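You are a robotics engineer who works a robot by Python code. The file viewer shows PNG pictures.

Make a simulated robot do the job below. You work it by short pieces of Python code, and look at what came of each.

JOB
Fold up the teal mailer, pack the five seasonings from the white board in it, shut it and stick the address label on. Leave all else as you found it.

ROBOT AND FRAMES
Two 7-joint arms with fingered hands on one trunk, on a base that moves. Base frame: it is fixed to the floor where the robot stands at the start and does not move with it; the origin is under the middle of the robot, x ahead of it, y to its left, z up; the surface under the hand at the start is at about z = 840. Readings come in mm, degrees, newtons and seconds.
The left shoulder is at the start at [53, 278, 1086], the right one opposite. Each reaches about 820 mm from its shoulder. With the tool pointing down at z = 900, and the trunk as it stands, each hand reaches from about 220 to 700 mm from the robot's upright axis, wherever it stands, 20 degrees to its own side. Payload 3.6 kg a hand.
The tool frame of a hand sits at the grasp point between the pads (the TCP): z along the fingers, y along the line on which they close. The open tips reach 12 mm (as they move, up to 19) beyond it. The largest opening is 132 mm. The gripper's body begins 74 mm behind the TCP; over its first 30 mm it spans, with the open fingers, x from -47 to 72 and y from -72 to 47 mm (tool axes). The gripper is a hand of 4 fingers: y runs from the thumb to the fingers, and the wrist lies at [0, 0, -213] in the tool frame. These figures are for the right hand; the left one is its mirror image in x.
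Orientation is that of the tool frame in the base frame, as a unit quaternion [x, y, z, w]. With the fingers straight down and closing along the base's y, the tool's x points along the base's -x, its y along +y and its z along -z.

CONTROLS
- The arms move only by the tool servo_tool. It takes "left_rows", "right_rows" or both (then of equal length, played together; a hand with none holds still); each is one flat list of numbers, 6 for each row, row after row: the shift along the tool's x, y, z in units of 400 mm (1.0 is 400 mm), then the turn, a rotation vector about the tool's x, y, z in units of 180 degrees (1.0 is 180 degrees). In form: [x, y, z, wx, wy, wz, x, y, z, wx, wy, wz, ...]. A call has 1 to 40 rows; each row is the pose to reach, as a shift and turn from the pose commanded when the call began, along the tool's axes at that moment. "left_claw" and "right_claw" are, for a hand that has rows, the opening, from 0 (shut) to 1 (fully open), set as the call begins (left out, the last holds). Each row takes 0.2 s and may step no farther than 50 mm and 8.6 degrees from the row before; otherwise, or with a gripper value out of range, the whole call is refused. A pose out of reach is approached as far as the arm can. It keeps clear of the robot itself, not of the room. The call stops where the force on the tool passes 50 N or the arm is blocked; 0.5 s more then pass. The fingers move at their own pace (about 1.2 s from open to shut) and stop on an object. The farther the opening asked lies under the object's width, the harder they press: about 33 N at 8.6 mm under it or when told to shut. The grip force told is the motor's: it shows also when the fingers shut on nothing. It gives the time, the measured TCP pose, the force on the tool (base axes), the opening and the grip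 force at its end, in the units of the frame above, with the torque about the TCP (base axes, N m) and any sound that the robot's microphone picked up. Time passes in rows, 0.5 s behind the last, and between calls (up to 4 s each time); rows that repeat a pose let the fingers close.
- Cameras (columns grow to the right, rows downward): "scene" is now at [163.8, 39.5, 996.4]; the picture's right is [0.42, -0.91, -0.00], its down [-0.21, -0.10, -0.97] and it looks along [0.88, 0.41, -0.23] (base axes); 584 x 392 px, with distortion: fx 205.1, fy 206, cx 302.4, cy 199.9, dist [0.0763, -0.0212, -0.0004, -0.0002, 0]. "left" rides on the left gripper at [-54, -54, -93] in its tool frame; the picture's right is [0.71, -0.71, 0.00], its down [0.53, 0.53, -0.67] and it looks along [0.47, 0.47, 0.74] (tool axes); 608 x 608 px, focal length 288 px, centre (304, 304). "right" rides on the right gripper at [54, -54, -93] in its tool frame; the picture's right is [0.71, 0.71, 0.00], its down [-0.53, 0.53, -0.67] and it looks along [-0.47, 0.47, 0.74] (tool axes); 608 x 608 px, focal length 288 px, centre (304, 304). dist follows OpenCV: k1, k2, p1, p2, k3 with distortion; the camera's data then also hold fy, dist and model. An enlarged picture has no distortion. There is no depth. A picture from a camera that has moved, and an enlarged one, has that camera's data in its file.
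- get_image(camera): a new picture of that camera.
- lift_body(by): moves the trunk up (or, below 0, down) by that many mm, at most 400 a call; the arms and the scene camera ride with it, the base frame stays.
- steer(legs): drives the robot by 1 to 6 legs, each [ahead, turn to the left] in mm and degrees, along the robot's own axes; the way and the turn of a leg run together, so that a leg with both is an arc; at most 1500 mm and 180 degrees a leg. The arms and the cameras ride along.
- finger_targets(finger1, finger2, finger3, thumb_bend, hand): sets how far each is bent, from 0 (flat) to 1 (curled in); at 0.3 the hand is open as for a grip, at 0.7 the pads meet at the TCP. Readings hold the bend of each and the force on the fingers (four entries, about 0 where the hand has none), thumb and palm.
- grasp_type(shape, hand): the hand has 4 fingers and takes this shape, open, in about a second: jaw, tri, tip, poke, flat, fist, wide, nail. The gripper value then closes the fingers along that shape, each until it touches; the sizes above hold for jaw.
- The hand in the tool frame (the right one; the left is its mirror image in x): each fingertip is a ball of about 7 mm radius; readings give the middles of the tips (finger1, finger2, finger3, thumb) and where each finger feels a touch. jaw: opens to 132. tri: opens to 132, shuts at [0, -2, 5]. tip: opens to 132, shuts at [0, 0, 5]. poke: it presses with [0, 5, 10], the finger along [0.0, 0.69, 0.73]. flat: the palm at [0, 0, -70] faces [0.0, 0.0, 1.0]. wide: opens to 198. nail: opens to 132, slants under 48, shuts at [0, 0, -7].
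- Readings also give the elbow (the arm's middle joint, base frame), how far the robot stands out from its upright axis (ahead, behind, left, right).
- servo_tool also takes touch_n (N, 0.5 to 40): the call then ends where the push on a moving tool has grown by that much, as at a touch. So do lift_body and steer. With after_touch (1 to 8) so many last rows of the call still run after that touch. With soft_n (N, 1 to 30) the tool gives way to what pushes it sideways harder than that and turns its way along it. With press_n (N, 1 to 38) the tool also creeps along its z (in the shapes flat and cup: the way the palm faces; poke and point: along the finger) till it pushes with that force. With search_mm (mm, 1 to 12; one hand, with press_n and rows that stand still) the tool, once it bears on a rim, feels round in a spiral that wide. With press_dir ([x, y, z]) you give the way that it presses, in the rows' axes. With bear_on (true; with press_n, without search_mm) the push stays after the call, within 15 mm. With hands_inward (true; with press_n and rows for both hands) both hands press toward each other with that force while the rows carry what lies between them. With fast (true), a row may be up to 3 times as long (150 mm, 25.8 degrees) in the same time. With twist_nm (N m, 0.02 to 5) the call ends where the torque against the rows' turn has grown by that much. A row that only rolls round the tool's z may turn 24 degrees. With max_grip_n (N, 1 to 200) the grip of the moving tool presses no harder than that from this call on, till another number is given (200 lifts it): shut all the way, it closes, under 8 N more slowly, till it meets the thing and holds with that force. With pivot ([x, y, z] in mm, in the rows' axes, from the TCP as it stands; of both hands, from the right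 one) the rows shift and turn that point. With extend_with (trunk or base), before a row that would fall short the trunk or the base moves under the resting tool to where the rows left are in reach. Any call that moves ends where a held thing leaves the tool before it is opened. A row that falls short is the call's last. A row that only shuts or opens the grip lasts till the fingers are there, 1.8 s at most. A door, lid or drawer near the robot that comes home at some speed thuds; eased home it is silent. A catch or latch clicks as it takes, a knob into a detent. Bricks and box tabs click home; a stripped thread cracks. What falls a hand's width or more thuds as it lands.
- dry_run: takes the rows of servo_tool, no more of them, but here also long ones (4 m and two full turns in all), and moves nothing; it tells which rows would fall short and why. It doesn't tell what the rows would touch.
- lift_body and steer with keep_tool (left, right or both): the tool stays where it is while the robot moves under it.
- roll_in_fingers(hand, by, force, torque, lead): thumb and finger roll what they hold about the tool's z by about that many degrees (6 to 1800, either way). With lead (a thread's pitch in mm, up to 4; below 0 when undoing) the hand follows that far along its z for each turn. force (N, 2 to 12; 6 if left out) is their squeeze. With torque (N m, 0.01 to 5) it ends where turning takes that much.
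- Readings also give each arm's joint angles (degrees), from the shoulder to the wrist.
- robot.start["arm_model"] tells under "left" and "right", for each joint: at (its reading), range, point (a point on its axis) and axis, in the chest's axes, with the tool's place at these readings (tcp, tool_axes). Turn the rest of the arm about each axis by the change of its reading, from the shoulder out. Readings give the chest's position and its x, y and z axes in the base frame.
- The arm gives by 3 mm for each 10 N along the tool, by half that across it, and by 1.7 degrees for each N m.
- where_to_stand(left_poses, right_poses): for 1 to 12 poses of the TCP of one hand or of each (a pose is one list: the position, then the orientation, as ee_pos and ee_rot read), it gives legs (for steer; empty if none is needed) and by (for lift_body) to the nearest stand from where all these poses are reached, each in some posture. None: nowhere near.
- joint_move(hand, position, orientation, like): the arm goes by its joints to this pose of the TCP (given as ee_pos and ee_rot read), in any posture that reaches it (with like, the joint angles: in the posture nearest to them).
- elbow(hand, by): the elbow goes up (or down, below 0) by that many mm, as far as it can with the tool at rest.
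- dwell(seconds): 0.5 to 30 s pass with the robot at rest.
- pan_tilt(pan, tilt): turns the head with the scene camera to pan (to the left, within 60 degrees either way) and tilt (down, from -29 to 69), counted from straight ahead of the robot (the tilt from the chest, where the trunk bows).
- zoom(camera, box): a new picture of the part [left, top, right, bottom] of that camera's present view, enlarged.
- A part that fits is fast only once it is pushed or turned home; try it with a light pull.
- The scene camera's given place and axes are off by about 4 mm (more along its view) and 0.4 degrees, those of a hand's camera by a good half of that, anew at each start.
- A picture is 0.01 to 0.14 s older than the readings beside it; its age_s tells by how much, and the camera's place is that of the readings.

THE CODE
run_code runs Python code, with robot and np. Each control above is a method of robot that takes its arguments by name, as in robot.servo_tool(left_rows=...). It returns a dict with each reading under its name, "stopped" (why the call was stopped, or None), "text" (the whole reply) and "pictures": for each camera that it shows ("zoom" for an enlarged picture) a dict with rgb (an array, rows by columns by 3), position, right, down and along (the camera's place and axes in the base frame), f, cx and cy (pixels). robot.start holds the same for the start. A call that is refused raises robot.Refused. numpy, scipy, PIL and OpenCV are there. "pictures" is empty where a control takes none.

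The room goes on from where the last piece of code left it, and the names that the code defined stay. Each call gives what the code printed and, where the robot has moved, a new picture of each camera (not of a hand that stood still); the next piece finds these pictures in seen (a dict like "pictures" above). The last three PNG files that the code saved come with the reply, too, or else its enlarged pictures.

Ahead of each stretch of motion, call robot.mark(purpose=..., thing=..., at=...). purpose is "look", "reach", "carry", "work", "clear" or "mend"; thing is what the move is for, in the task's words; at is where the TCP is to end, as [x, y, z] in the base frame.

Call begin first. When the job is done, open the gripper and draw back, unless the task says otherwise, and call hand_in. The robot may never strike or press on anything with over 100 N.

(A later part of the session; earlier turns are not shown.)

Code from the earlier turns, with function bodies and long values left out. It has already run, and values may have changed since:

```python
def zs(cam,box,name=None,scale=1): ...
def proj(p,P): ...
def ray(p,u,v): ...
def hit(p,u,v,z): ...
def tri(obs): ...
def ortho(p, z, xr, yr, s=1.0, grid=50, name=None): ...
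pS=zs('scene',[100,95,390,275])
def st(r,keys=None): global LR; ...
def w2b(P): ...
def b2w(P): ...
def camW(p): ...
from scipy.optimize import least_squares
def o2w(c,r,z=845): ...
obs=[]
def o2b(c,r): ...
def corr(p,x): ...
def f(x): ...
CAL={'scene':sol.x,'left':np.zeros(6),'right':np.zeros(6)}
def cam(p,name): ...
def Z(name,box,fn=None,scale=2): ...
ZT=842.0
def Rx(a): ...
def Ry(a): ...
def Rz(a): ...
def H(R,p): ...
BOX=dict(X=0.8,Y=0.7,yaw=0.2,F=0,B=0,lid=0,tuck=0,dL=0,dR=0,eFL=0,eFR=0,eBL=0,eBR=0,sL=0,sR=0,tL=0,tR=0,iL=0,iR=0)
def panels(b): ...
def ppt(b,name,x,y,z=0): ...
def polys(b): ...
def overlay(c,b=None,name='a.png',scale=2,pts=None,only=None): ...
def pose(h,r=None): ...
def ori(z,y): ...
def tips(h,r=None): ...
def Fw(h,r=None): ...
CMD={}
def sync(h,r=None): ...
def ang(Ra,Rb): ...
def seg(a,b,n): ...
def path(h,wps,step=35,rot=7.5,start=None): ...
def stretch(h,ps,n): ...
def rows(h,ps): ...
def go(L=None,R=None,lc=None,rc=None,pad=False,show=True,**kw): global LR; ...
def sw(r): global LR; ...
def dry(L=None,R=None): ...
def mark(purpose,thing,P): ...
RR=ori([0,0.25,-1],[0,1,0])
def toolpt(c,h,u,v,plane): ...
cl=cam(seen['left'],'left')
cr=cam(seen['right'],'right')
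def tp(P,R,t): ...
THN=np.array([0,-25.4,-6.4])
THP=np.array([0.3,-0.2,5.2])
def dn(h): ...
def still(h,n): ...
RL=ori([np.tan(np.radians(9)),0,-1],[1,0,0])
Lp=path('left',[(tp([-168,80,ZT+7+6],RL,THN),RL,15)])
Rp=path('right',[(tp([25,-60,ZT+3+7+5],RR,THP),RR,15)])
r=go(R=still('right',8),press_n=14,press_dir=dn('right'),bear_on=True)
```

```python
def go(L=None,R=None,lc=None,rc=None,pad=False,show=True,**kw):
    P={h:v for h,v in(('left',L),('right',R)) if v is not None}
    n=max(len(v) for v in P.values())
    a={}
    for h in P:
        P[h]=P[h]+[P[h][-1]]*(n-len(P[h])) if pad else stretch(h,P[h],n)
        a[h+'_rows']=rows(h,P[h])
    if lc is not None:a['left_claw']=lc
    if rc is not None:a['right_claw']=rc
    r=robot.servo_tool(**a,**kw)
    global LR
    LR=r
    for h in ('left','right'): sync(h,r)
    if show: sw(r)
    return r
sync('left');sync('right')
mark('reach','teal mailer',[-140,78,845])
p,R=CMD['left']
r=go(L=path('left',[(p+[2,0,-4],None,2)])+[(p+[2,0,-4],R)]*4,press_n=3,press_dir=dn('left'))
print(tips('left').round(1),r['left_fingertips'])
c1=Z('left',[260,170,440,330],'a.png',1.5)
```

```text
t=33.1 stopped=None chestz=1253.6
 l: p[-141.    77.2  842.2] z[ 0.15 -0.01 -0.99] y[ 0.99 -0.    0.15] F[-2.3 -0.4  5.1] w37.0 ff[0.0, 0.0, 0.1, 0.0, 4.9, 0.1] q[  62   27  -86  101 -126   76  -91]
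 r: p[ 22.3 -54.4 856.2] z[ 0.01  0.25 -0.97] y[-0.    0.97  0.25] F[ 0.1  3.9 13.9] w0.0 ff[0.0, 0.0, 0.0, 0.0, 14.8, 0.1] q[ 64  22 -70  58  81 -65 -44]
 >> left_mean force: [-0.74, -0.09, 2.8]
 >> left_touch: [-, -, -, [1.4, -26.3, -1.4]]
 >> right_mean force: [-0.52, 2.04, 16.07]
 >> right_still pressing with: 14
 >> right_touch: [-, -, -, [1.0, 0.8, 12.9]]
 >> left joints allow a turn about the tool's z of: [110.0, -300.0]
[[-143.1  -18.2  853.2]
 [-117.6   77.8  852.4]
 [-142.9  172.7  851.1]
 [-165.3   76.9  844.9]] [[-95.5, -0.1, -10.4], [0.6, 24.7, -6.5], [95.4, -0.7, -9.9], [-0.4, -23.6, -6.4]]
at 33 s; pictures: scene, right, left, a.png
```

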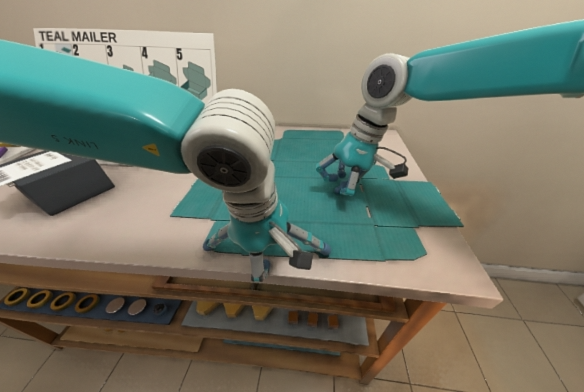

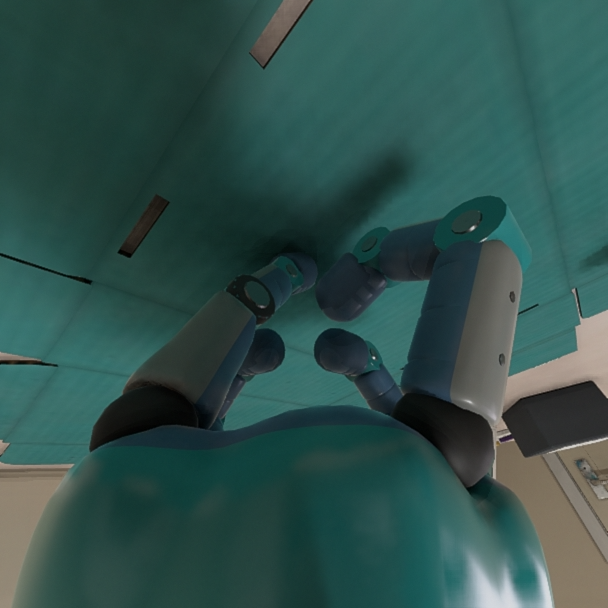

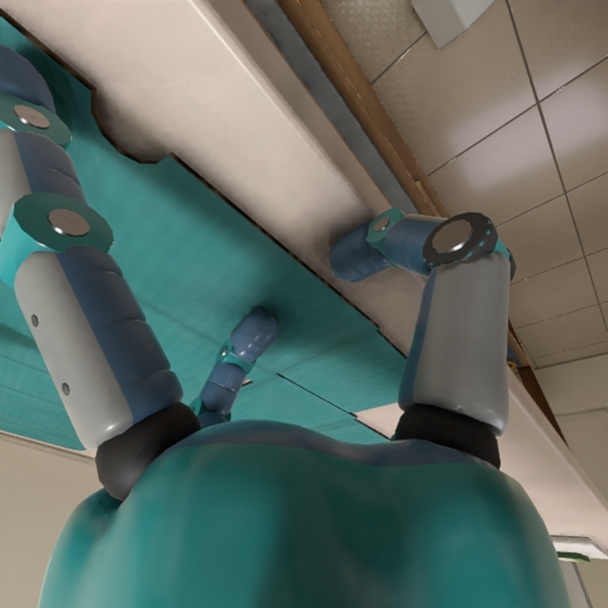

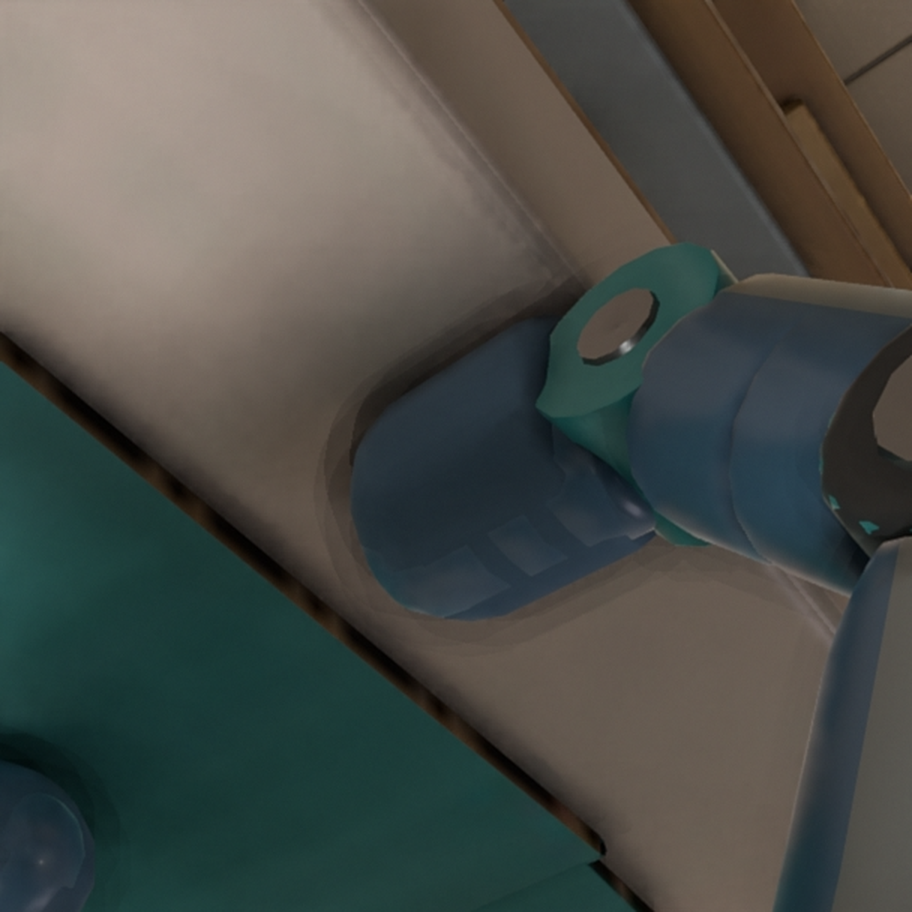

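```python
ZT=840.0
mark('work','teal mailer',[-131,77,842])
p,R=CMD['left']
r=go(L=path('left',[(p+[10,0,0],None,1.7)]),press_n=3,press_dir=dn('left'))
print(tips('left').round(1),r['left_fingertips'])
c1=Z('left',[260,170,440,330],'a.png',1.5)
c2=Z('scene',[190,200,440,290]);overlay(c2,BOX,'b.png');
```

```text
t=34.8 stopped=None chestz=1253.7
 l: p[-131.    79.7  845.7] z[ 0.16 -0.01 -0.99] y[ 0.99 -0.    0.16] F[-1.2 -0.6  3.3] w36.9 ff[0.1, 0.0, 0.1, 0.0, 2.2, 0.1] q[  63   27  -85   99 -126   76  -93]
 r: p[ 23.7 -53.8 854.9] z[ 0.01  0.25 -0.97] y[-0.    0.97  0.25] F[ 1.1  3.3 13.9] w0.0 ff[0.0, 0.1, 0.0, 0.0, 13.8, 0.1] q[ 64  22 -70  58  81 -65 -44]
 >> left_touch: [-, -, -, [0.6, -27.0, 0.7]]
 >> right_still pressing with: 14
 >> right_touch: [-, -, -, [0.7, 0.8, 12.9]]
 >> left joints allow a turn about the tool's z of: [100.0, -300.0]
[[-133.1  -15.7  856.7]
 [-107.6   80.3  856. ]
 [-132.8  175.2  854.6]
 [-157.    79.7  847.7]] [[-95.5, -0.1, -10.4], [0.6, 24.7, -6.5], [95.4, -0.7, -9.9], [-0.2, -25.4, -6.0]]
at 35 s; pictures: scene, left, a.png, b.png
```

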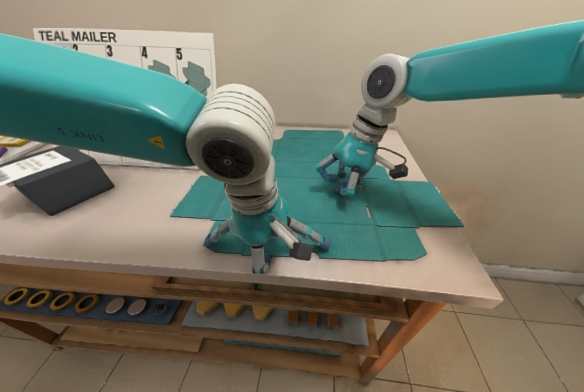

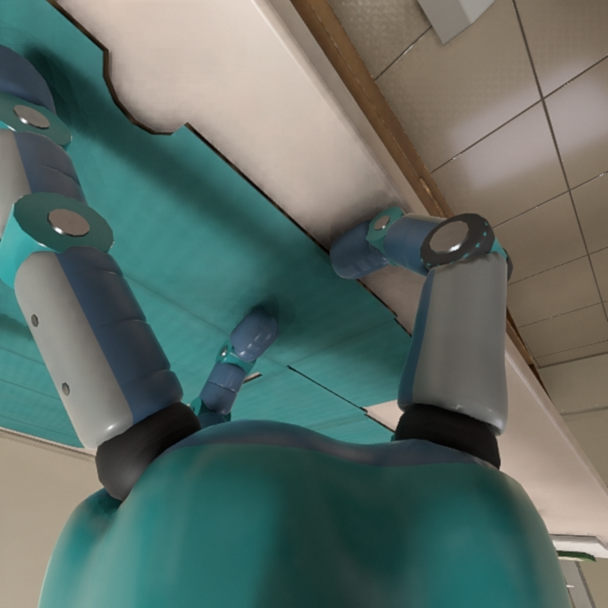

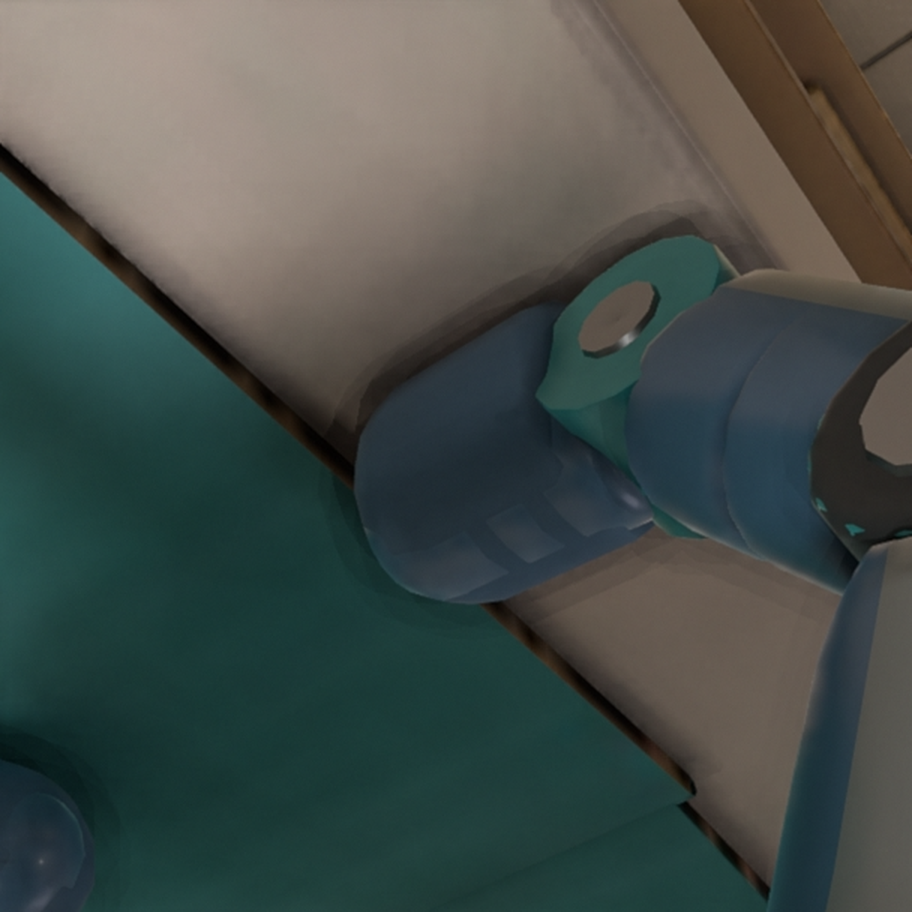

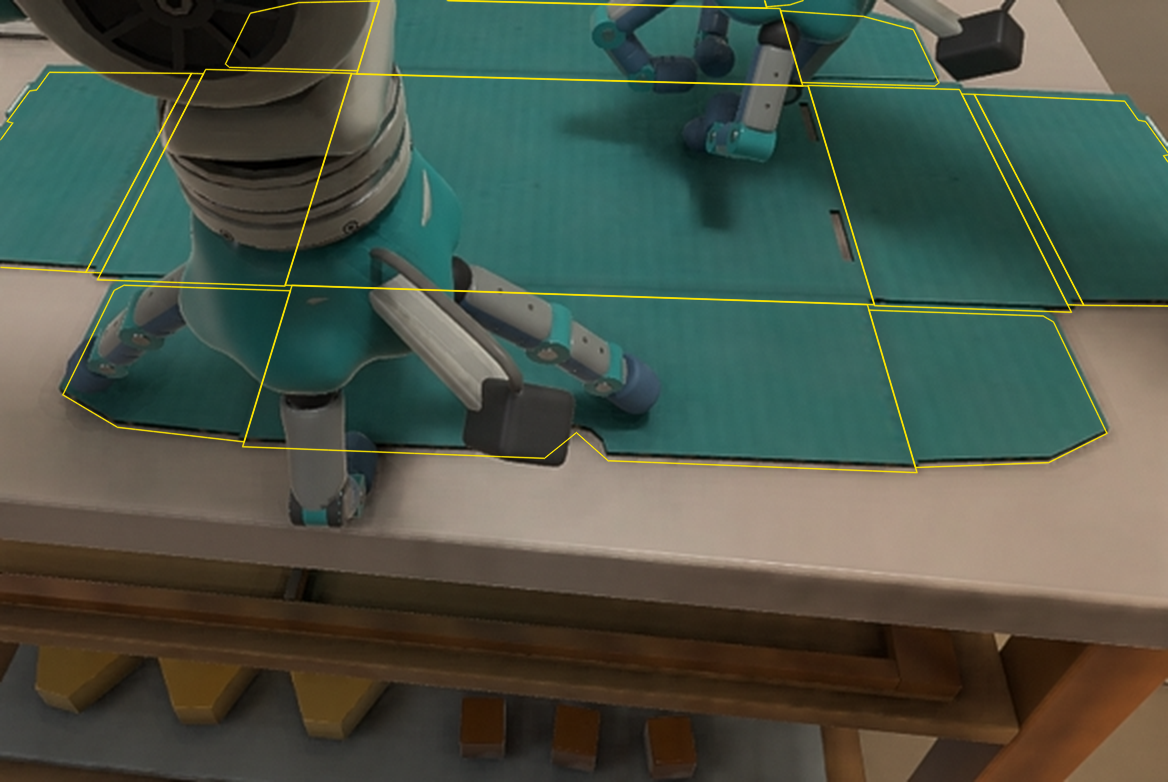

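```python
p,R=CMD['left']
r=go(L=path('left',[(p+[6,0,-0.5],None,1.0)]),touch_n=5)
print(tips('left').round(1),r['left_fingertips'])
c1=Z('left',[260,170,440,330],'a.png',1.5)
c2=Z('scene',[190,200,440,290]);overlay(c2,BOX,'b.png');
```

```text
t=36.6 stopped=stopped in row 7 (left hand): the force on the tool changed by as much as was asked; the commanded pose now lies on the row's line, as far along as the tool got chestz=1253.7
 l: p[-129.6   79.   843.6] z[ 0.15 -0.01 -0.99] y[ 0.99 -0.    0.15] F[-2.6 -0.3  2.4] w37.5 ff[0.1, 0.0, 0.1, 0.0, 3.6, 0.0] q[  63   26  -85   99 -125   75  -93]
 r: p[ 23.2 -56.5 854.8] z[ 0.01  0.25 -0.97] y[-0.    0.97  0.25] F[ 1.   3.3 14. ] w0.0 ff[0.0, 0.0, 0.0, 0.1, 13.7, 0.0] q[ 64  22 -70  58  81 -65 -44]
 >> left_touch: [-, -, -, [-0.3, -22.1, -1.6]]
 >> right_still pressing with: 14
 >> right_touch: [-, -, -, [1.0, 1.3, 13.3]]
 >> left joints allow a turn about the tool's z of: [100.0, -300.0]
 >> stopped in row 7 (left hand): the force on the tool changed by as much as was asked; the commanded pose now lies on the row's line, as far along as the tool got
[[-131.8  -16.4  854.7]
 [-106.2   79.6  853.8]
 [-131.3  174.5  852.4]
 [-155.7   79.5  846.5]] [[-95.5, -0.1, -10.4], [0.6, 24.7, -6.5], [95.4, -0.7, -9.9], [0.3, -25.3, -6.8]]
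at 37 s; pictures: scene, a.png, b.png
```

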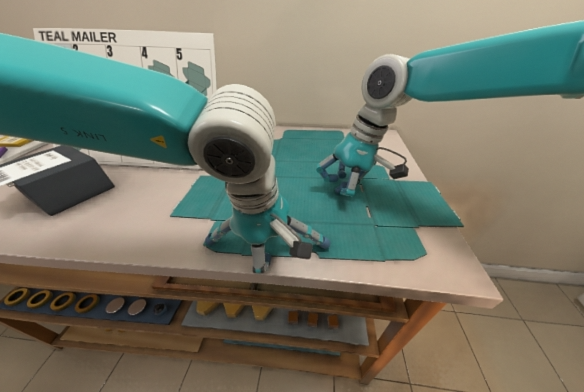

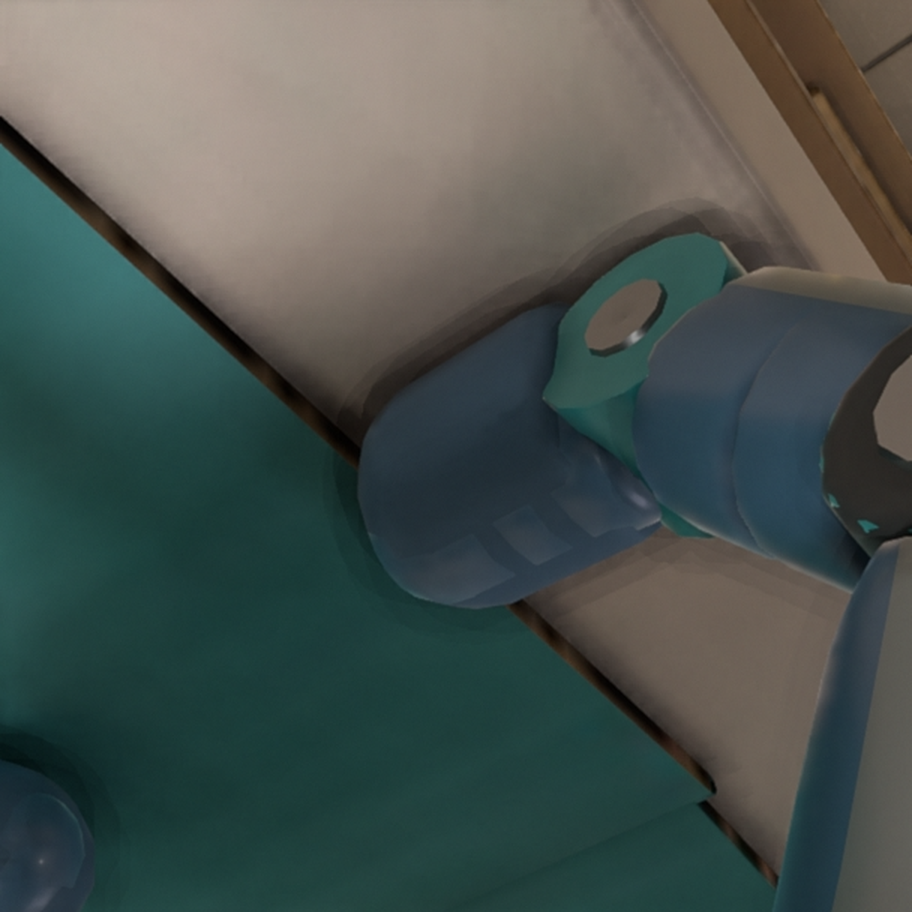

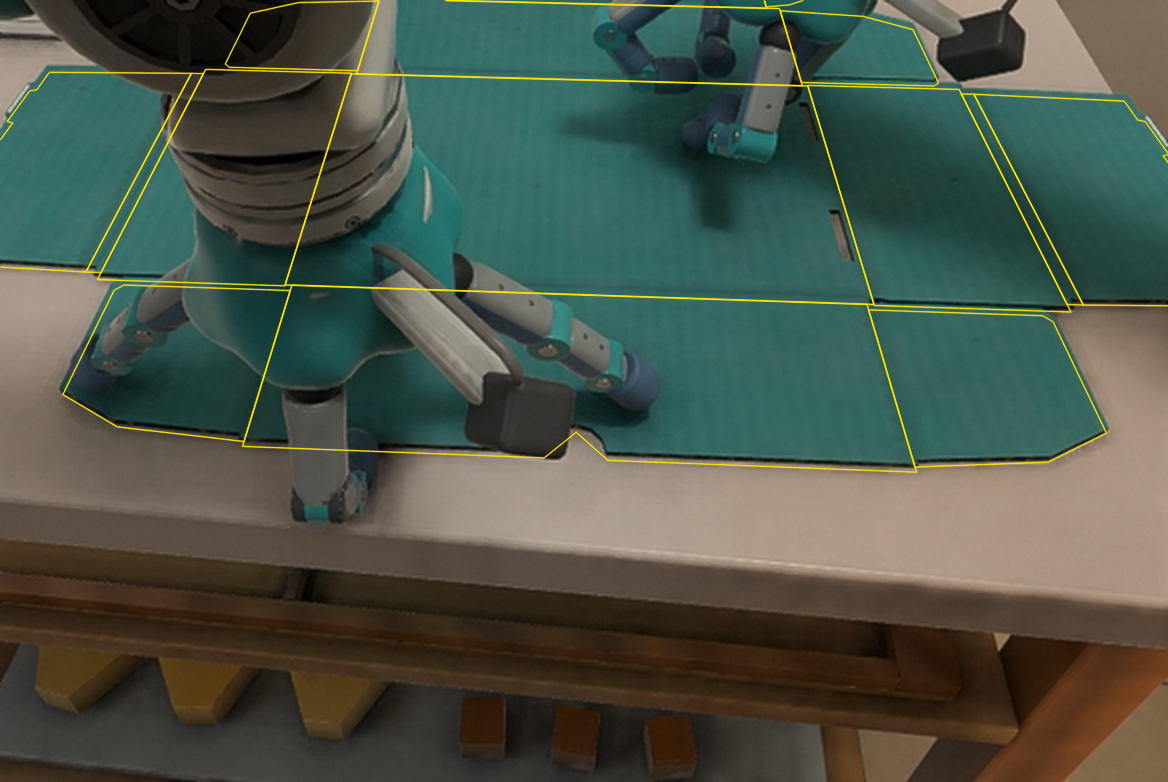

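```python
p,R=CMD['left'];c0=p+R@THN
def Rt(a): return ori([np.tan(np.radians(a)),0,-1],[1,0,0])
wp=[(c0+[2,0,-1],Rt(9)),(c0+[4,0,-1],Rt(11)),(c0+[5,0,-0.5],Rt(15)),(c0+[5.5,0,0.5],Rt(19)),(c0+[6,0,3],Rt(21)),(c0+[6.3,0,6],Rt(22)),(c0+[7,0,10],Rt(22)),(c0+[8,0,14],Rt(22))]
mark('work','teal mailer',[-122,79,860])
r=go(L=[(tp(c,R_,THN),R_) for c,R_ in wp])
print(tips('left').round(1),r['left_fingertips'])
c1=Z('left',[260,170,440,330],'a.png',1.5)
c2=Z('scene',[190,200,440,290]);overlay(c2,BOX,'b.png');
```

```text
t=38.8 stopped=None chestz=1253.7
 l: p[-119.3   79.7  863.8] z[ 0.38  0.01 -0.92] y[0.92 0.   0.38] F[-0.4 -0.4 -1.3] w36.0 ff[0.1, 0.1, 0.0, 0.0, 0.0, 0.0] q[  64   27  -89  107 -140   80  -82]
 r: p[ 24.  -58.  855.8] z[ 0.    0.25 -0.97] y[-0.    0.97  0.25] F[ 1.1 -1.3 14.3] w0.0 ff[0.0, 0.0, 0.0, 0.1, 14.5, 0.0] q[ 64  22 -70  58  80 -66 -44]
 >> right_still pressing with: 14
 >> right_touch: [-, -, -, [0.4, 0.1, 12.4]]
 >> left joints allow a turn about the tool's z of: [130.0, -280.0]
[[-122.9  -15.8  873. ]
 [ -99.    80.4  879.3]
 [-124.2  175.1  873.1]
 [-145.3   79.9  860.4]] [[-95.5, -0.1, -10.4], [0.6, 24.7, -6.5], [95.4, -0.7, -9.9], [0.3, -25.3, -6.8]]
at 39 s; pictures: scene, left, a.png, b.png
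```

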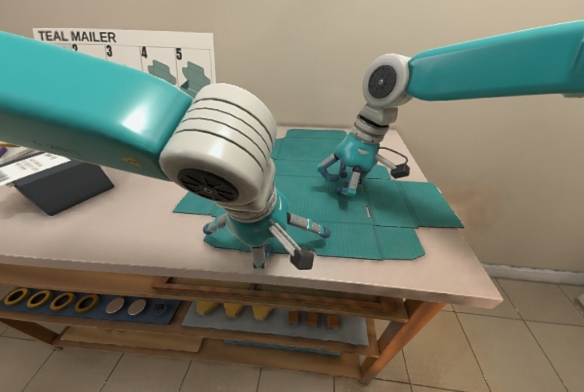

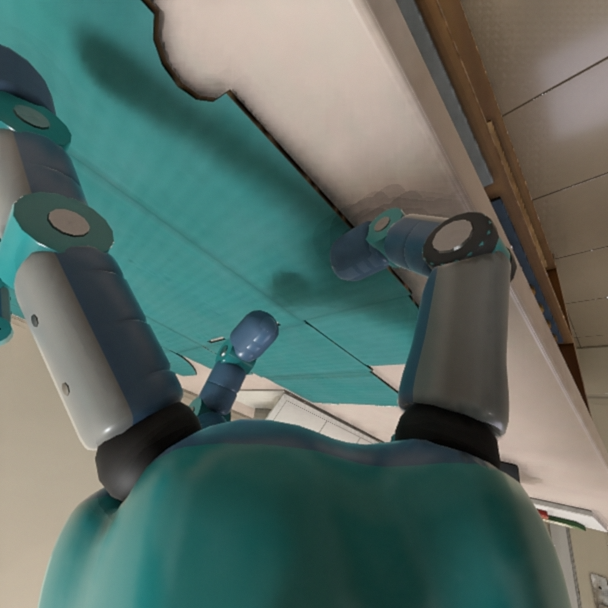

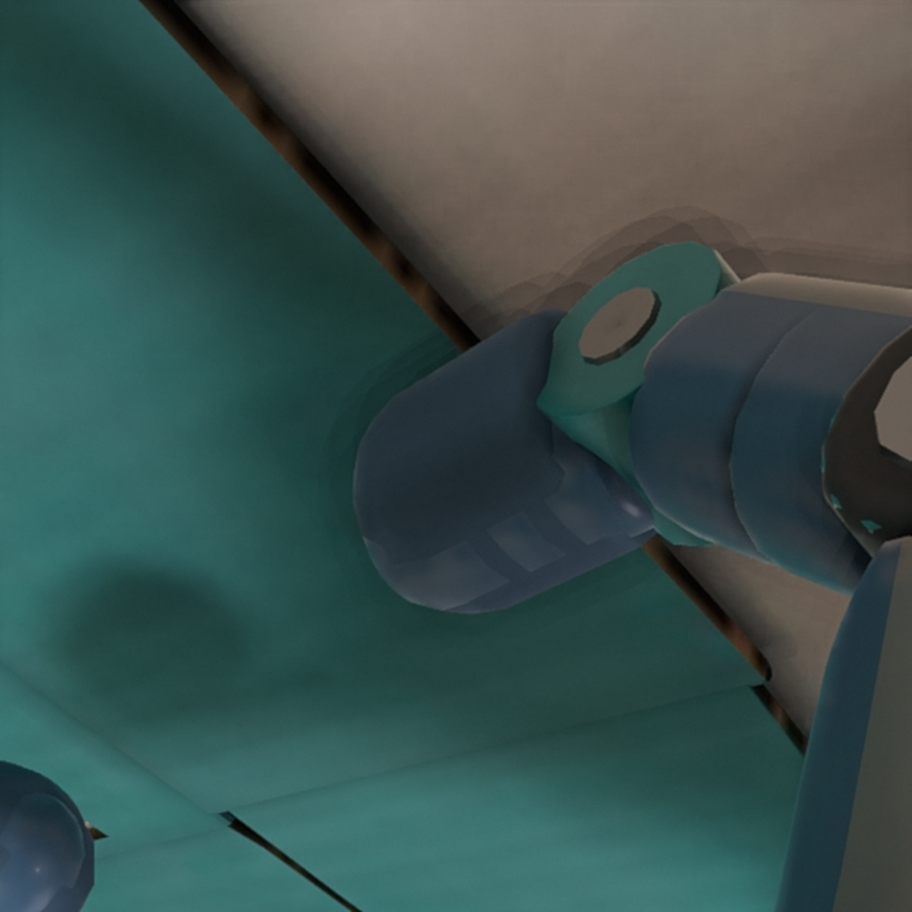

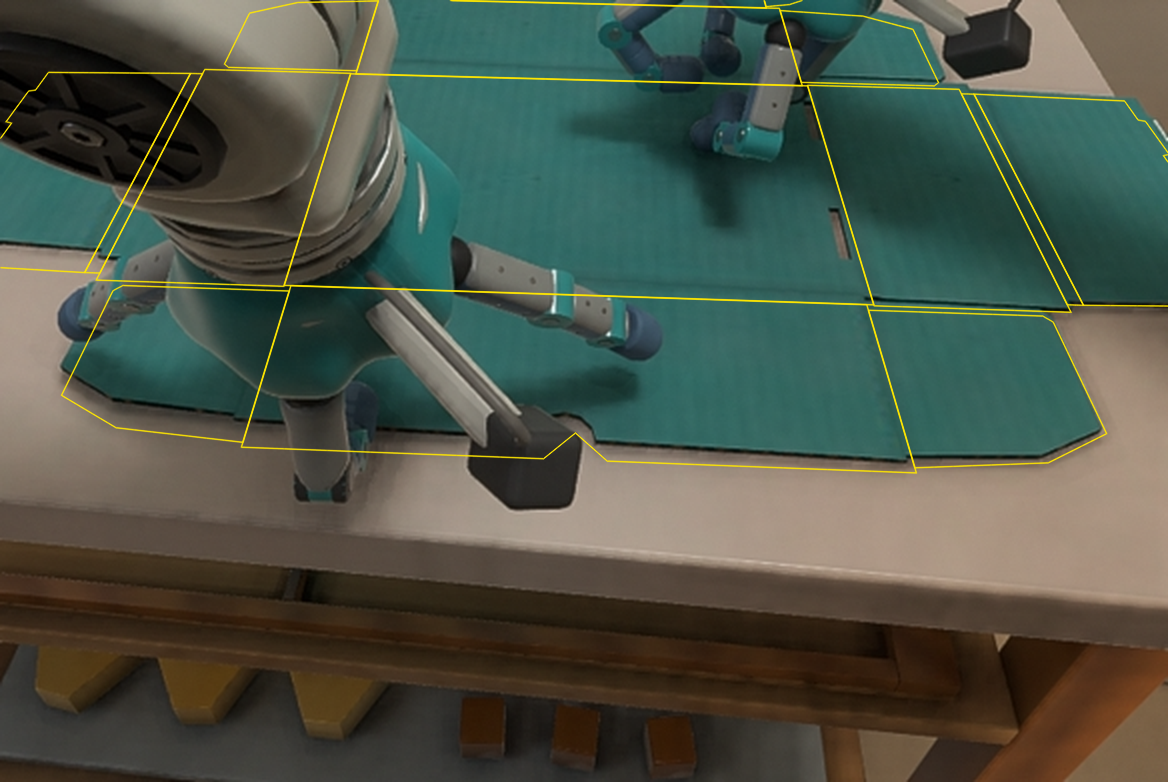

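```python
obs2=[]
for p_,uv,P in obs:
    P=P.copy()
    if p_ is pS: Pw=b2w(P);Pw[:2]*=1.003;Pw[2]=843;P=w2b(Pw)
    else: P[:2]*=1.003;P[2]=843
    obs2.append((p_,uv,P))
def f(x):
    return np.concatenate([proj(corr(p,x),P)-uv for p,uv,P in obs2]+[x[:3]/np.array([4,4,7])*0.7,x[3:]/0.4*0.7])
sol=least_squares(f,np.zeros(6));print(sol.x.round(2),sol.fun[:-6].std());CAL['scene']=sol.x
c2=Z('scene',[330,160,480,280],'a.png')
c3=Z('scene',[150,160,300,280],'b.png')
cl=cam(seen['left'],'left')
ortho(cl,843,(-200,0),(-40,220),4,grid=20,name='c.png');
```

```text
[-1.78 -1.28  7.06 -0.52 -0.14 -0.31] 0.6304082482403147
at 39 s; pictures: a.png, b.png, c.png
```

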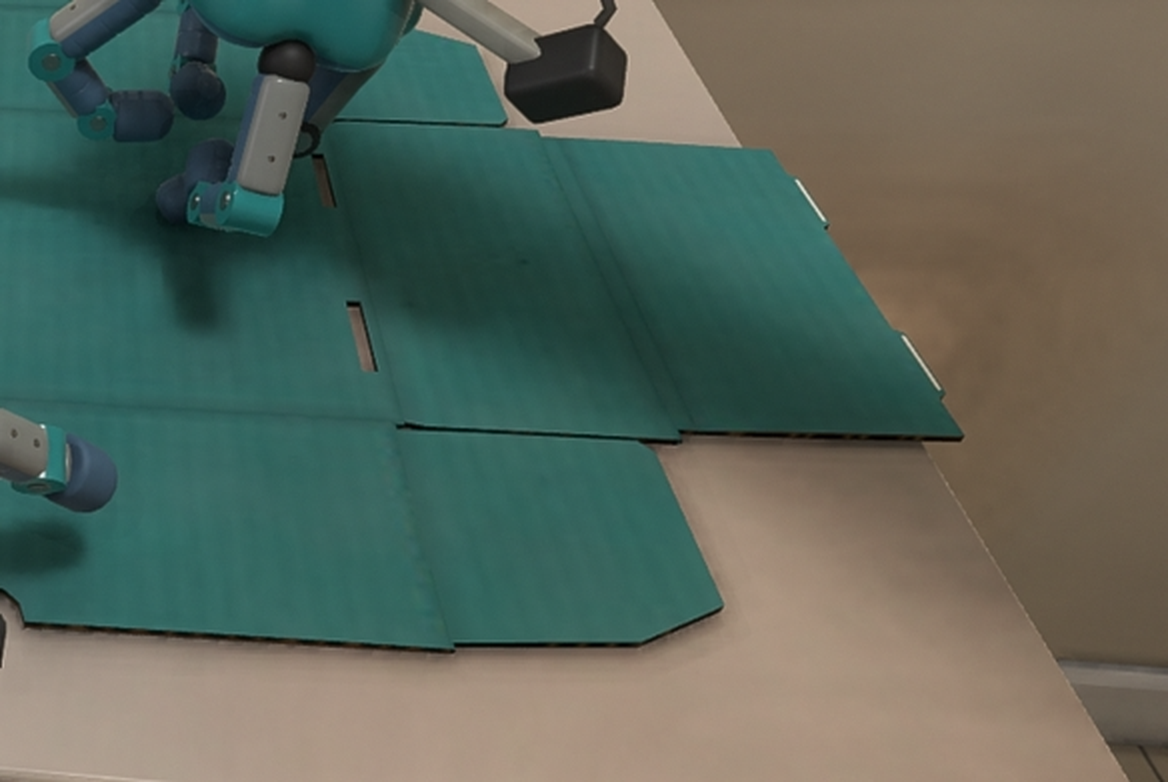

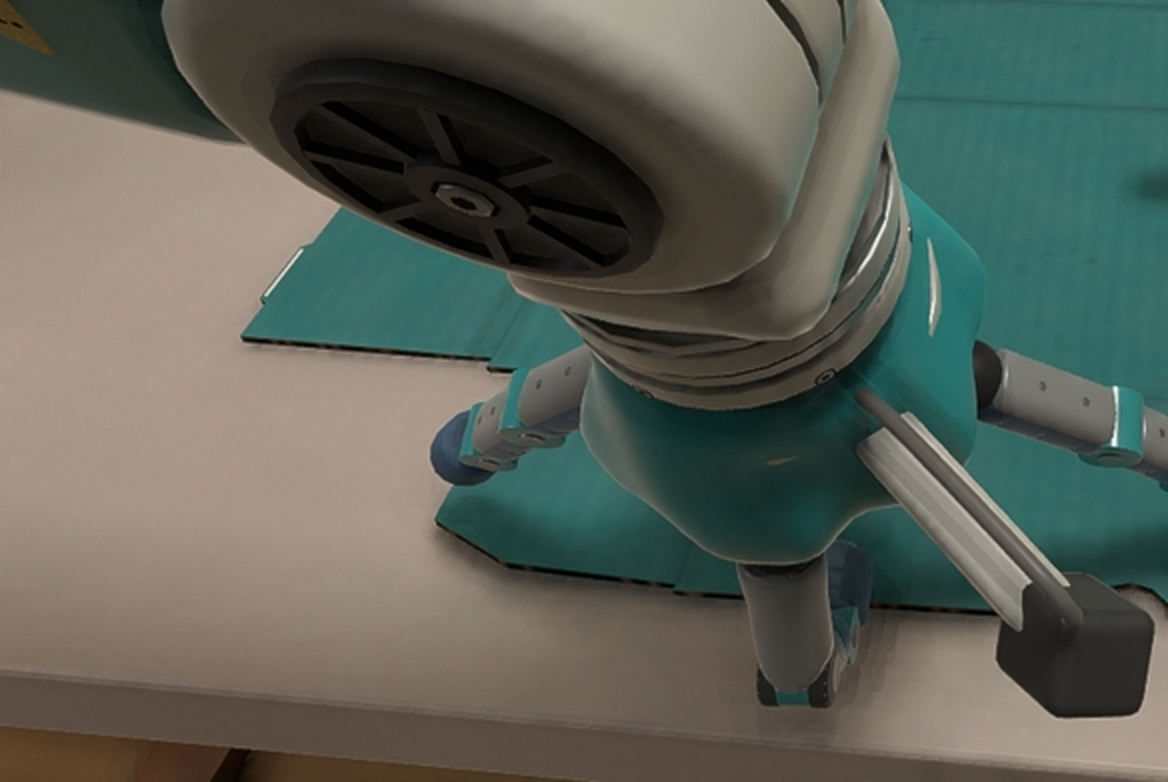

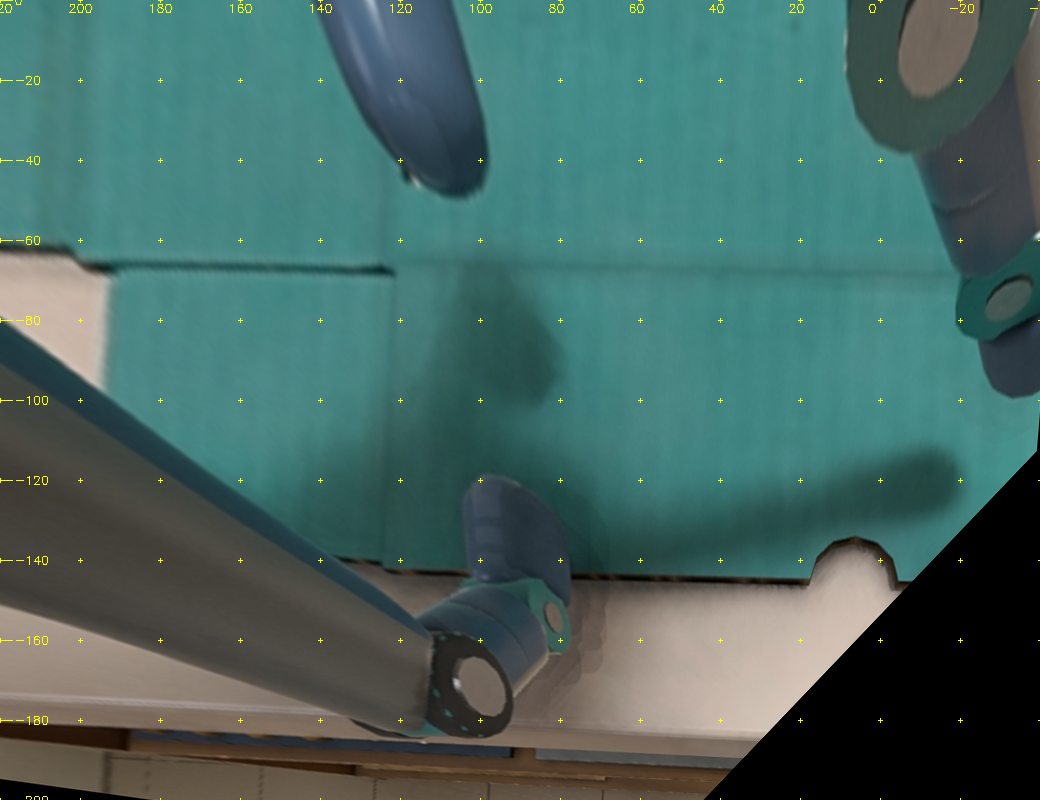

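```python
def fitbox(obs,free,b0=None,scale=2,pr=True):
    b=dict(b0 or BOX)
    def f(x):
        bb=dict(b);bb.update(zip(free,x))
        return np.concatenate([proj(c,ppt(bb,*pt))*scale-np.array(uv) for c,uv,pt in obs]+[(np.array(x)-[b[k] for k in free])*0.01])
    s=least_squares(f,[b[k] for k in free]);b.update(zip(free,[round(float(v),1) for v in s.x]))
    if pr: print({k:b[k] for k in free},'res',s.fun[:2*len(obs)].round(0))
    return b
ob=[(c2,(963,436),('iR',-70,-278.3,1.5)),(c2,(773,151),('iR',70,-278.3,1.5)),(c2,(455,648),('F',-153,-116.5,1.5)),(c2,(722,606),('eFR',-134,-188,1.5)),(c3,(242,337),('iL',-70,278.3,1.5)),(c3,(435,520),('eFL',-134,188,1.5))]
BOX=fitbox(ob,['X','Y','yaw','F'])
# ---- clearance model
def chain(pts,rs,tag):
    o=[]
    for (a,b),r_,k in zip(zip(pts[:-1],pts[1:]),rs,('p','m','d')):
        a=np.array(a,float);b=np.array(b,float);n=max(2,int(np.linalg.norm(b-a)/5))
        o+=[(a+(b-a)*t,r_,tag+k) for t in np.linspace(0,1,n+1)]
    return o
DIRS={'f1':(1,0),'f2':(0,1),'f3':(-1,0),'th':(0,-1)}
def handmodel(h,prof):
    sx=1 if h=='right' else -1;o=[]
    for k,(dx,dy) in DIRS.items():
        o+=chain([(sx*dx*r_,dy*r_,z) for r_,z in prof[k]],(9,8.3,7.3),k)
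    for z in(-86,-100):
        for a in np.arange(0,360,22.5): o.append((np.array([33*np.cos(np.radians(a)),33*np.sin(np.radians(a)),z]),14,'palm'))
    o.append((np.array([0,0,-90.]),20,'palm'))
    for z in(-125,-145,-165): o.append((np.array([0,0,float(z)]),38,'neck'))
    o.append((np.array([0,0,-185.]),45,'wrist'));o.append((np.array([0,0,-213.]),56,'wrist'))
    o.append((np.array([sx*60,-60,-102.]),19,'cam'));o.append((np.array([sx*42,-42,-112.]),13,'cam'))
    return np.array([a[0] for a in o]),np.array([a[1] for a in o]),np.array([a[2] for a in o])
cur=[(36,-82),(59,-37),(36,-19),(19,-27)]
POKE={'f1':cur,'f2':cur,'f3':cur,'th':[(36,-82),(33,-32),(13,-9),(0,5.2)]}
HM={h:handmodel(h,POKE) for h in('left','right')}
def polyd(xy,pts):
    pts=np.array(pts,float);A=pts;B=np.roll(pts,-1,0);d=B-A
    t=np.clip(((xy[:,None]-A)*d).sum(-1)/(d*d).sum(-1),0,1);dist=np.linalg.norm(xy[:,None]-A-t[...,None]*d,axis=-1).min(1)
    x,y=xy[:,0:1],xy[:,1:2]
    ins=(((A[:,1]>y)!=(B[:,1]>y))&(x<(B[:,0]-A[:,0])*(y-A[:,1])/(B[:,1]-A[:,1]+1e-9)+A[:,0])).sum(1)%2==1
    return np.where(ins,0,dist)
TABLE=[(-200,-259),(420,-294),(470,1050),(-141,1050)]
OBST={'table':(TABLE,ZT-35,ZT),'disp':([(-110,470),(50,470),(50,620),(-110,620)],ZT,ZT+85)}
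def clear(h,p,R,b,other=None,model=None):
    C,r_,tag=model or HM[h];Cw=p+C@R.T;D={}
    if b is not None:
        for k,(T,pts) in panels(b).items():
            l=(Cw-T[:3,3])@T[:3,:3];D[k]=np.hypot(polyd(l[:,:2],pts),np.maximum(np.abs(l[:,2])-1.5,0))-r_
    for k,(pts,z0,z1) in OBST.items():
        D[k]=np.hypot(polyd(Cw[:,:2],pts),np.maximum(np.maximum(Cw[:,2]-z1,z0-Cw[:,2]),0))-r_
    # card: leaning plane
    e=np.array([0.34,0,0.94]);n=np.array([0.94,0,-0.34]);l=Cw-np.array([96,238,ZT])
    D['card']=np.hypot(polyd(np.stack([l@e,l[:,1]],1),[(0,0),(310,0),(310,450),(0,450)]),np.maximum(np.abs(l@n)-3,0))-r_
    if other is not None:
        o='left' if h=='right' else 'right';C2,r2,_=HM[o];C2=other[0]+C2@other[1].T
        D['hand']=(np.linalg.norm(Cw[:,None]-C2,axis=-1)-r2).min(1)-r_
    return D,tag
def rep(h,p,R,b,other=None,lim=12,model=None):
    D,tag=clear(h,p,R,b,other,model);o=[]
    for k,d in D.items():
        for t in dict.fromkeys(tag[np.argsort(d)]):
            m=d[tag==t].min()
            if m<lim:o.append((round(float(m),1),k,str(t)))
            else:break
    o.sort();return ' '.join(f'{k}/{t}:{m}' for m,k,t in o[:7])
def shoulder(h):
    ax=np.array(LR['chest axes']);return b2w(np.array(LR['chest position'])+np.array([38.4,277 if h=='left' else -277,20])@ax)
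def reach(h,p,R): return np.linalg.norm(p-213*R[:,2]-shoulder(h))
def pk(yaw,tilt,roll=0):
    # poke orientation: thumb points horizontally along yaw; tilt 0 = hand vertical, 47 = thumb level; roll about the horizontal pointing direction
    R=Rz(yaw)@Rx(roll)@ori([np.sin(np.radians(tilt)),0,-np.cos(np.radians(tilt))],[np.cos(np.radians(tilt)),0,np.sin(np.radians(tilt))]);return R
B1=dict(BOX,X=-133,Y=-125,yaw=0,F=0)
RLh=ori([0.33,-0.15,-1],[0,-1,0])
HL=(tp(ppt(B1,'base',-20,70,8),RLh,THP),RLh)
print(HL[0],reach('left',*HL))
for a in(0,90,105,115,125): print(a,rep('left',*HL,dict(B1,B=a),lim=25))
for yaw in (90,60,45,30):
  for tilt in(35,47):
    R=pk(yaw,tilt);p=tp(ppt(B1,'dR',255,-166,-10.5),R,THP);print(yaw,tilt,round(reach('right',p,R)),rep('right',p,R,B1))
```

```text
{'X': 5.2, 'Y': -0.1, 'yaw': -1.5, 'F': 0.8} res [-1.  2. -4.  1. -1.  2.  1. -2.  1.  2.  2. -2.]
[-154.90700509  -54.46469317  854.32149128] 458.46575289108586
0 base/thd:-0.9 table/thd:2.1 base/f1m:9.6 base/thm:9.7 base/f1d:10.6 table/thm:12.7 table/f1m:13.0
90 base/thd:-0.9 table/thd:2.1 base/f1m:9.6 base/thm:9.7 base/f1d:10.6 table/thm:12.7 table/f1m:13.0
105 base/thd:-0.9 table/thd:2.1 base/f1m:9.6 base/thm:9.7 base/f1d:10.6 table/thm:12.7 table/f1m:13.0
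115 base/thd:-0.9 tuck/wrist:1.1 table/thd:2.1 base/f1m:9.6 base/thm:9.7 lid/f3p:9.9 B/f3p:10.6
125 tuck/wrist:-45.4 lid/wrist:-19.6 lid/neck:-13.7 tuck/neck:-13.6 dL/wrist:-11.4 dL/neck:-8.7 lid/f3p:-4.7
90 35 659 dR/thd:-0.9 dR/f1m:0.3 dR/thm:1.1 dR/f1d:1.3 table/thd:6.3 dR/f3d:9.7
90 47 679 dR/f1m:0.2 dR/f1d:1.2 dR/thd:1.5 dR/thm:3.9 table/thd:6.3 dR/f3d:9.7
60 35 600 dR/thd:-1.2 dR/thm:-0.8 dR/f1m:-0.4 dR/f1d:0.6 table/f1m:6.5 table/thd:6.5 table/f1d:7.5
60 47 606 dR/f1m:-3.6 dR/f1d:-2.6 dR/thd:1.5 dR/thm:2.4 table/thd:6.5 table/f1m:7.1 table/f1d:8.1
45 35 574 dR/thm:-2.8 dR/thd:-1.8 dR/f1m:-0.4 dR/f1d:0.6 table/f1m:2.6 table/f1d:3.6 table/thd:6.6
45 47 573 dR/f1m:-3.6 dR/f1d:-2.6 table/f1m:-0.0 dR/thm:1.0 table/f1d:1.0 dR/thd:1.4 table/thd:6.6
30 35 552 dR/thm:-4.5 dR/thd:-2.6 dR/f1m:-0.4 dR/f1d:0.6 table/f1m:2.6 table/f1d:3.6 dR/thp:5.3
30 47 545 dR/f1m:-3.6 dR/f1d:-2.6 eBR/cam:-1.6 table/f1m:-0.6 dR/thm:0.4 table/f1d:0.4 dR/thd:1.4
at 39 s; pictures: none, as the robot has not moved
```

```python
def score(h,p,R,b,other=None,skip=(),model=None):
    D,tag=clear(h,p,R,b,other,model);m=99
    for k,d in D.items():
        for t in skip:
            if t[0] in (k,'*'): d=np.where(tag==t[1],99,d)
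        m=min(m,d.min())
    return m
B1=dict(BOX,X=-133,Y=-128,yaw=0,F=0)
res=[]
for yaw in range(30,111,10):
  for tilt in range(10,61,10):
    for roll in range(-60,61,15):
      R=pk(yaw,tilt,roll)
      for dz in(11,14):
        p=tp(ppt(B1,'dR',258,-166,-dz),R,THP);rc=reach('right',p,R)
        if rc<592: res.append((round(score('right',p,R,B1,skip=[('table','thd')]),1),yaw,tilt,roll,dz,round(rc)))
res.sort(reverse=True);print(res[:20])
```

```text
[(np.float64(2.4), 100, 30, -45, 14, 590), (np.float64(2.4), 70, 50, -45, 14, 577), (np.float64(2.4), 60, 50, -45, 14, 557), (np.float64(2.0), 80, 40, -45, 14, 572), (np.float64(1.9), 60, 60, -45, 11, 581), (np.float64(1.9), 50, 60, -45, 11, 561), (np.float64(1.9), 30, 50, 15, 11, 572), (np.float64(1.3), 30, 40, 15, 14, 581), (np.float64(1.2), 70, 50, -45, 11, 576), (np.float64(0.9), 110, 20, -45, 14, 582), (np.float64(0.9), 70, 40, -45, 14, 552), (np.float64(0.9), 60, 40, -45, 14, 537), (np.float64(0.7), 90, 30, -45, 14, 567), (np.float64(0.7), 60, 50, -45, 11, 555), (np.float64(0.6), 60, 60, -30, 14, 590), (np.float64(0.6), 60, 60, -45, 14, 583), (np.float64(0.6), 50, 60, -45, 14, 563), (np.float64(0.6), 30, 50, 15, 14, 574), (np.float64(0.2), 100, 20, -45, 14, 562), (np.float64(0.0), 50, 60, -30, 14, 567)]
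at 39 s; pictures: none, as the robot has not moved
```

```python
def jawprof(rt):
    b=np.array([36,-82.]);d=np.array([rt,-13.]);v=d-b;L=min(np.linalg.norm(v),79.4)
    a=np.arctan2(v[0],v[1])+np.arccos((L*L+51**2-28.5**2)/(2*L*51))
    return [tuple(b),tuple(b+51*np.array([np.sin(a),np.cos(a)])),tuple(d),(rt,5)]
def JM(h,claw): return handmodel(h,{k:jawprof(7+66*claw) for k in DIRS})
RLh=ori([0.36,-0.15,-1],[0,-1,0])
TC=np.array([0,0,5.0])
P=ppt(BOX,'base',-18,70,1.5+9.5)
pL=tp(P,RLh,TC);print(pL,rep('left',pL,RLh,BOX,pose('right'),lim=20,model=JM('left',0)))
pre=pL+[-12,22,55]
print(rep('left',pre,RLh,BOX,pose('right'),lim=20,model=JM('left',1)))
Lp=path('left',[(CMD['left'][0]+[0,8,25],None),(pre,RLh)],rot=8.3)
for q in Lp[::2]: print(rep('left',*q,BOX,pose('right'),lim=15,model=JM('left',1.4)))
dry(Lp)
```

```text
[-12.63842367  71.04593873 857.15827278] base/f1d:-0.2 base/thd:1.3 table/f1d:2.8 base/f2d:3.1 table/thd:4.3 base/f3d:4.6 table/f2d:6.1


table/thd:4.1
table/thd:9.7
eFL/thd:14.7


every row is in reach
left fingertips at the last pose, as now bent (base frame): [[424.0, 7.0, 888.0], [517.0, 16.0, 921.0], [593.0, 71.0, 953.0], [502.0, 63.0, 915.0]]
at 39 s; pictures: scene
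```

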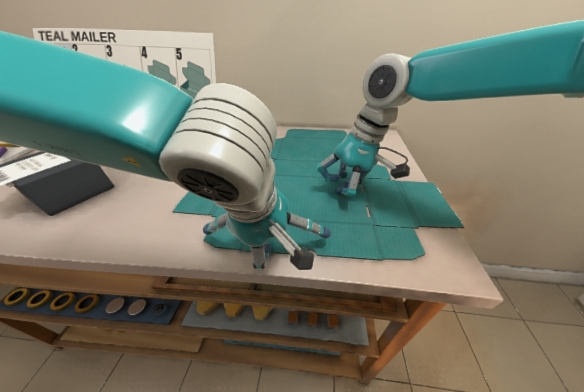

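```python
mark('reach','teal mailer',pL)
r=go(Lp,show=False)
r=robot.grasp_type(shape='jaw',hand='left');LR=r
Lp=path('left',[(pre+[2,-4,-10],RLh,4),(pL+[0,0,4],RLh,12)])
r=go(Lp,lc=0.0,max_grip_n=12)
r=go(L=still('left',6),press_n=8,press_dir=dn('left'),bear_on=True)
print(tips('left').round(1))
```

```text
t=44.6 stopped=None chestz=1253.0
 l: p[-16.   76.1 869. ] z[ 0.31 -0.12 -0.94] y[-0.01 -0.99  0.12] F[-5.7 13.6 21.1] w89.1 ff[32.9, 0.0, 0.1, 0.0, 0.1, 0.0] q[  94   20 -122   84 -104   32 -176]
 r: p[ 22.7 -59.3 855.3] z[ 0.01  0.24 -0.97] y[-0.    0.97  0.24] F[ 0.2 -3.1 14.4] w0.0 ff[0.1, 0.0, 0.0, 0.0, 14.2, 0.0] q[ 64  22 -70  58  80 -66 -44]
 >> left_touch: [[-54.8, -4.7, 10.3], -, -, -]
 >> right_still pressing with: 14
 >> right_touch: [-, -, -, [0.1, 0.8, 13.4]]
 >> left joints allow a turn about the tool's z of: [20.0, -360.0]
t=46.4 stopped=None chestz=1251.7
 l: p[-16.4  72.  873.2] z[ 0.33 -0.13 -0.94] y[-0.05 -0.99  0.12] F[-2.   5.9  7.5] w46.7 ff[14.7, 0.1, 0.1, 0.0, 0.0, 0.0] q[  95   20 -122   85 -107   33 -175]
 r: p[ 22.9 -58.7 855. ] z[ 0.01  0.24 -0.97] y[-0.    0.97  0.24] F[ 0.1 -2.4 12.5] w0.0 ff[0.0, 0.1, 0.1, 0.0, 13.0, 0.0] q[ 64  22 -70  58  80 -66 -44]
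 >> left_mean force: [-5.16, 6.5, 10.6]
 >> left_still pressing with: 8
 >> left_touch: [[-56.8, -4.3, 11.0], -, -, -]
 >> right_mean force: [1.98, -2.25, 13.42]
 >> right_still pressing with: 14
 >> right_touch: [-, -, -, [-0.8, 0.8, 12.3]]
 >> left joints allow a turn about the tool's z of: [20.0, -360.0]
[[-66.9  71.9 851.2]
 [-15.6  47.9 870.4]
 [  4.5  71.  875.3]
 [-13.2  99.5 865.2]]
at 46 s; pictures: scene, left
```

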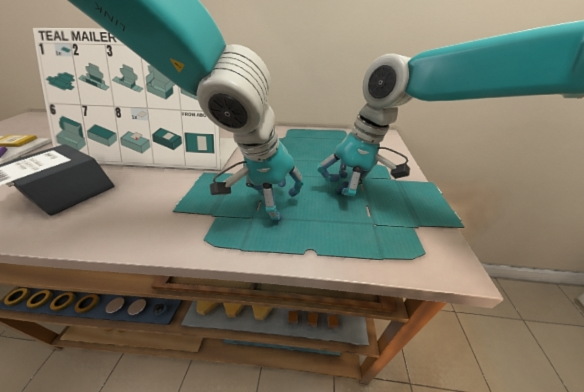

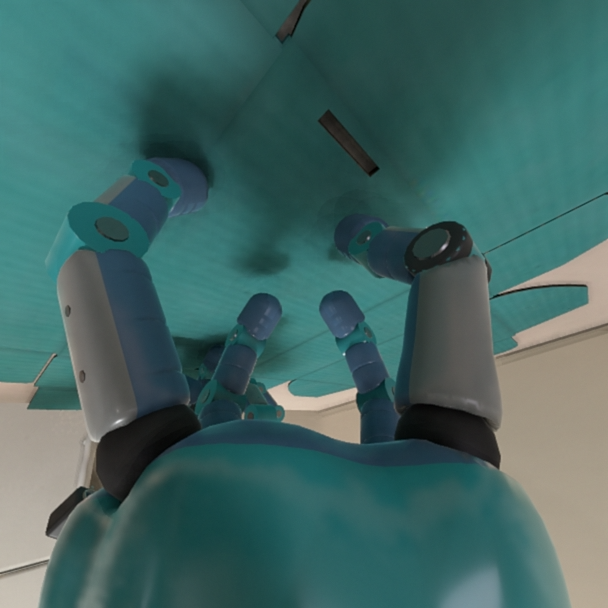

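```python
RLh=ori([0.36,-0.15,-1],[0,-1,0])@Rz(-40)
pL=tp(ppt(BOX,'base',-18,70,1.5+9.5),RLh,TC)
mark('mend','teal mailer',pL)
Lp=path('left',[(CMD['left'][0]+[0,0,9],None),(pL+[0,0,14],RLh)],rot=8)
r=go(Lp,lc=0.0,max_grip_n=200)
print(tips('left').round(1))
```

```text
t=48.4 stopped=None chestz=1253.8
 l: p[-10.9  70.1 871.3] z[ 0.34 -0.14 -0.93] y[ 0.57 -0.75  0.33] F[-0.6 -0.1 -0.6] w5.5 ff[0.0, 0.1, 0.0, 0.1, 0.0, 0.0] q[  90   23 -115   85 -112   37 -136]
 r: p[ 23.  -59.1 855.1] z[ 0.    0.25 -0.97] y[-0.    0.97  0.25] F[-0.8 -1.9 12.6] w0.0 ff[0.0, 0.1, 0.0, 0.0, 12.8, 0.1] q[ 64  22 -70  58  80 -66 -44]
 >> right_still pressing with: 14
 >> right_touch: [-, -, -, [-1.1, 1.1, 12.7]]
 >> left joints allow a turn about the tool's z of: [60.0, -360.0]
[[-41.   42.2 859.1]
 [ -4.4  63.9 867.6]
 [ -1.9  73.3 864.6]
 [-11.5  73.3 863.7]]
at 48 s; pictures: scene, left
```

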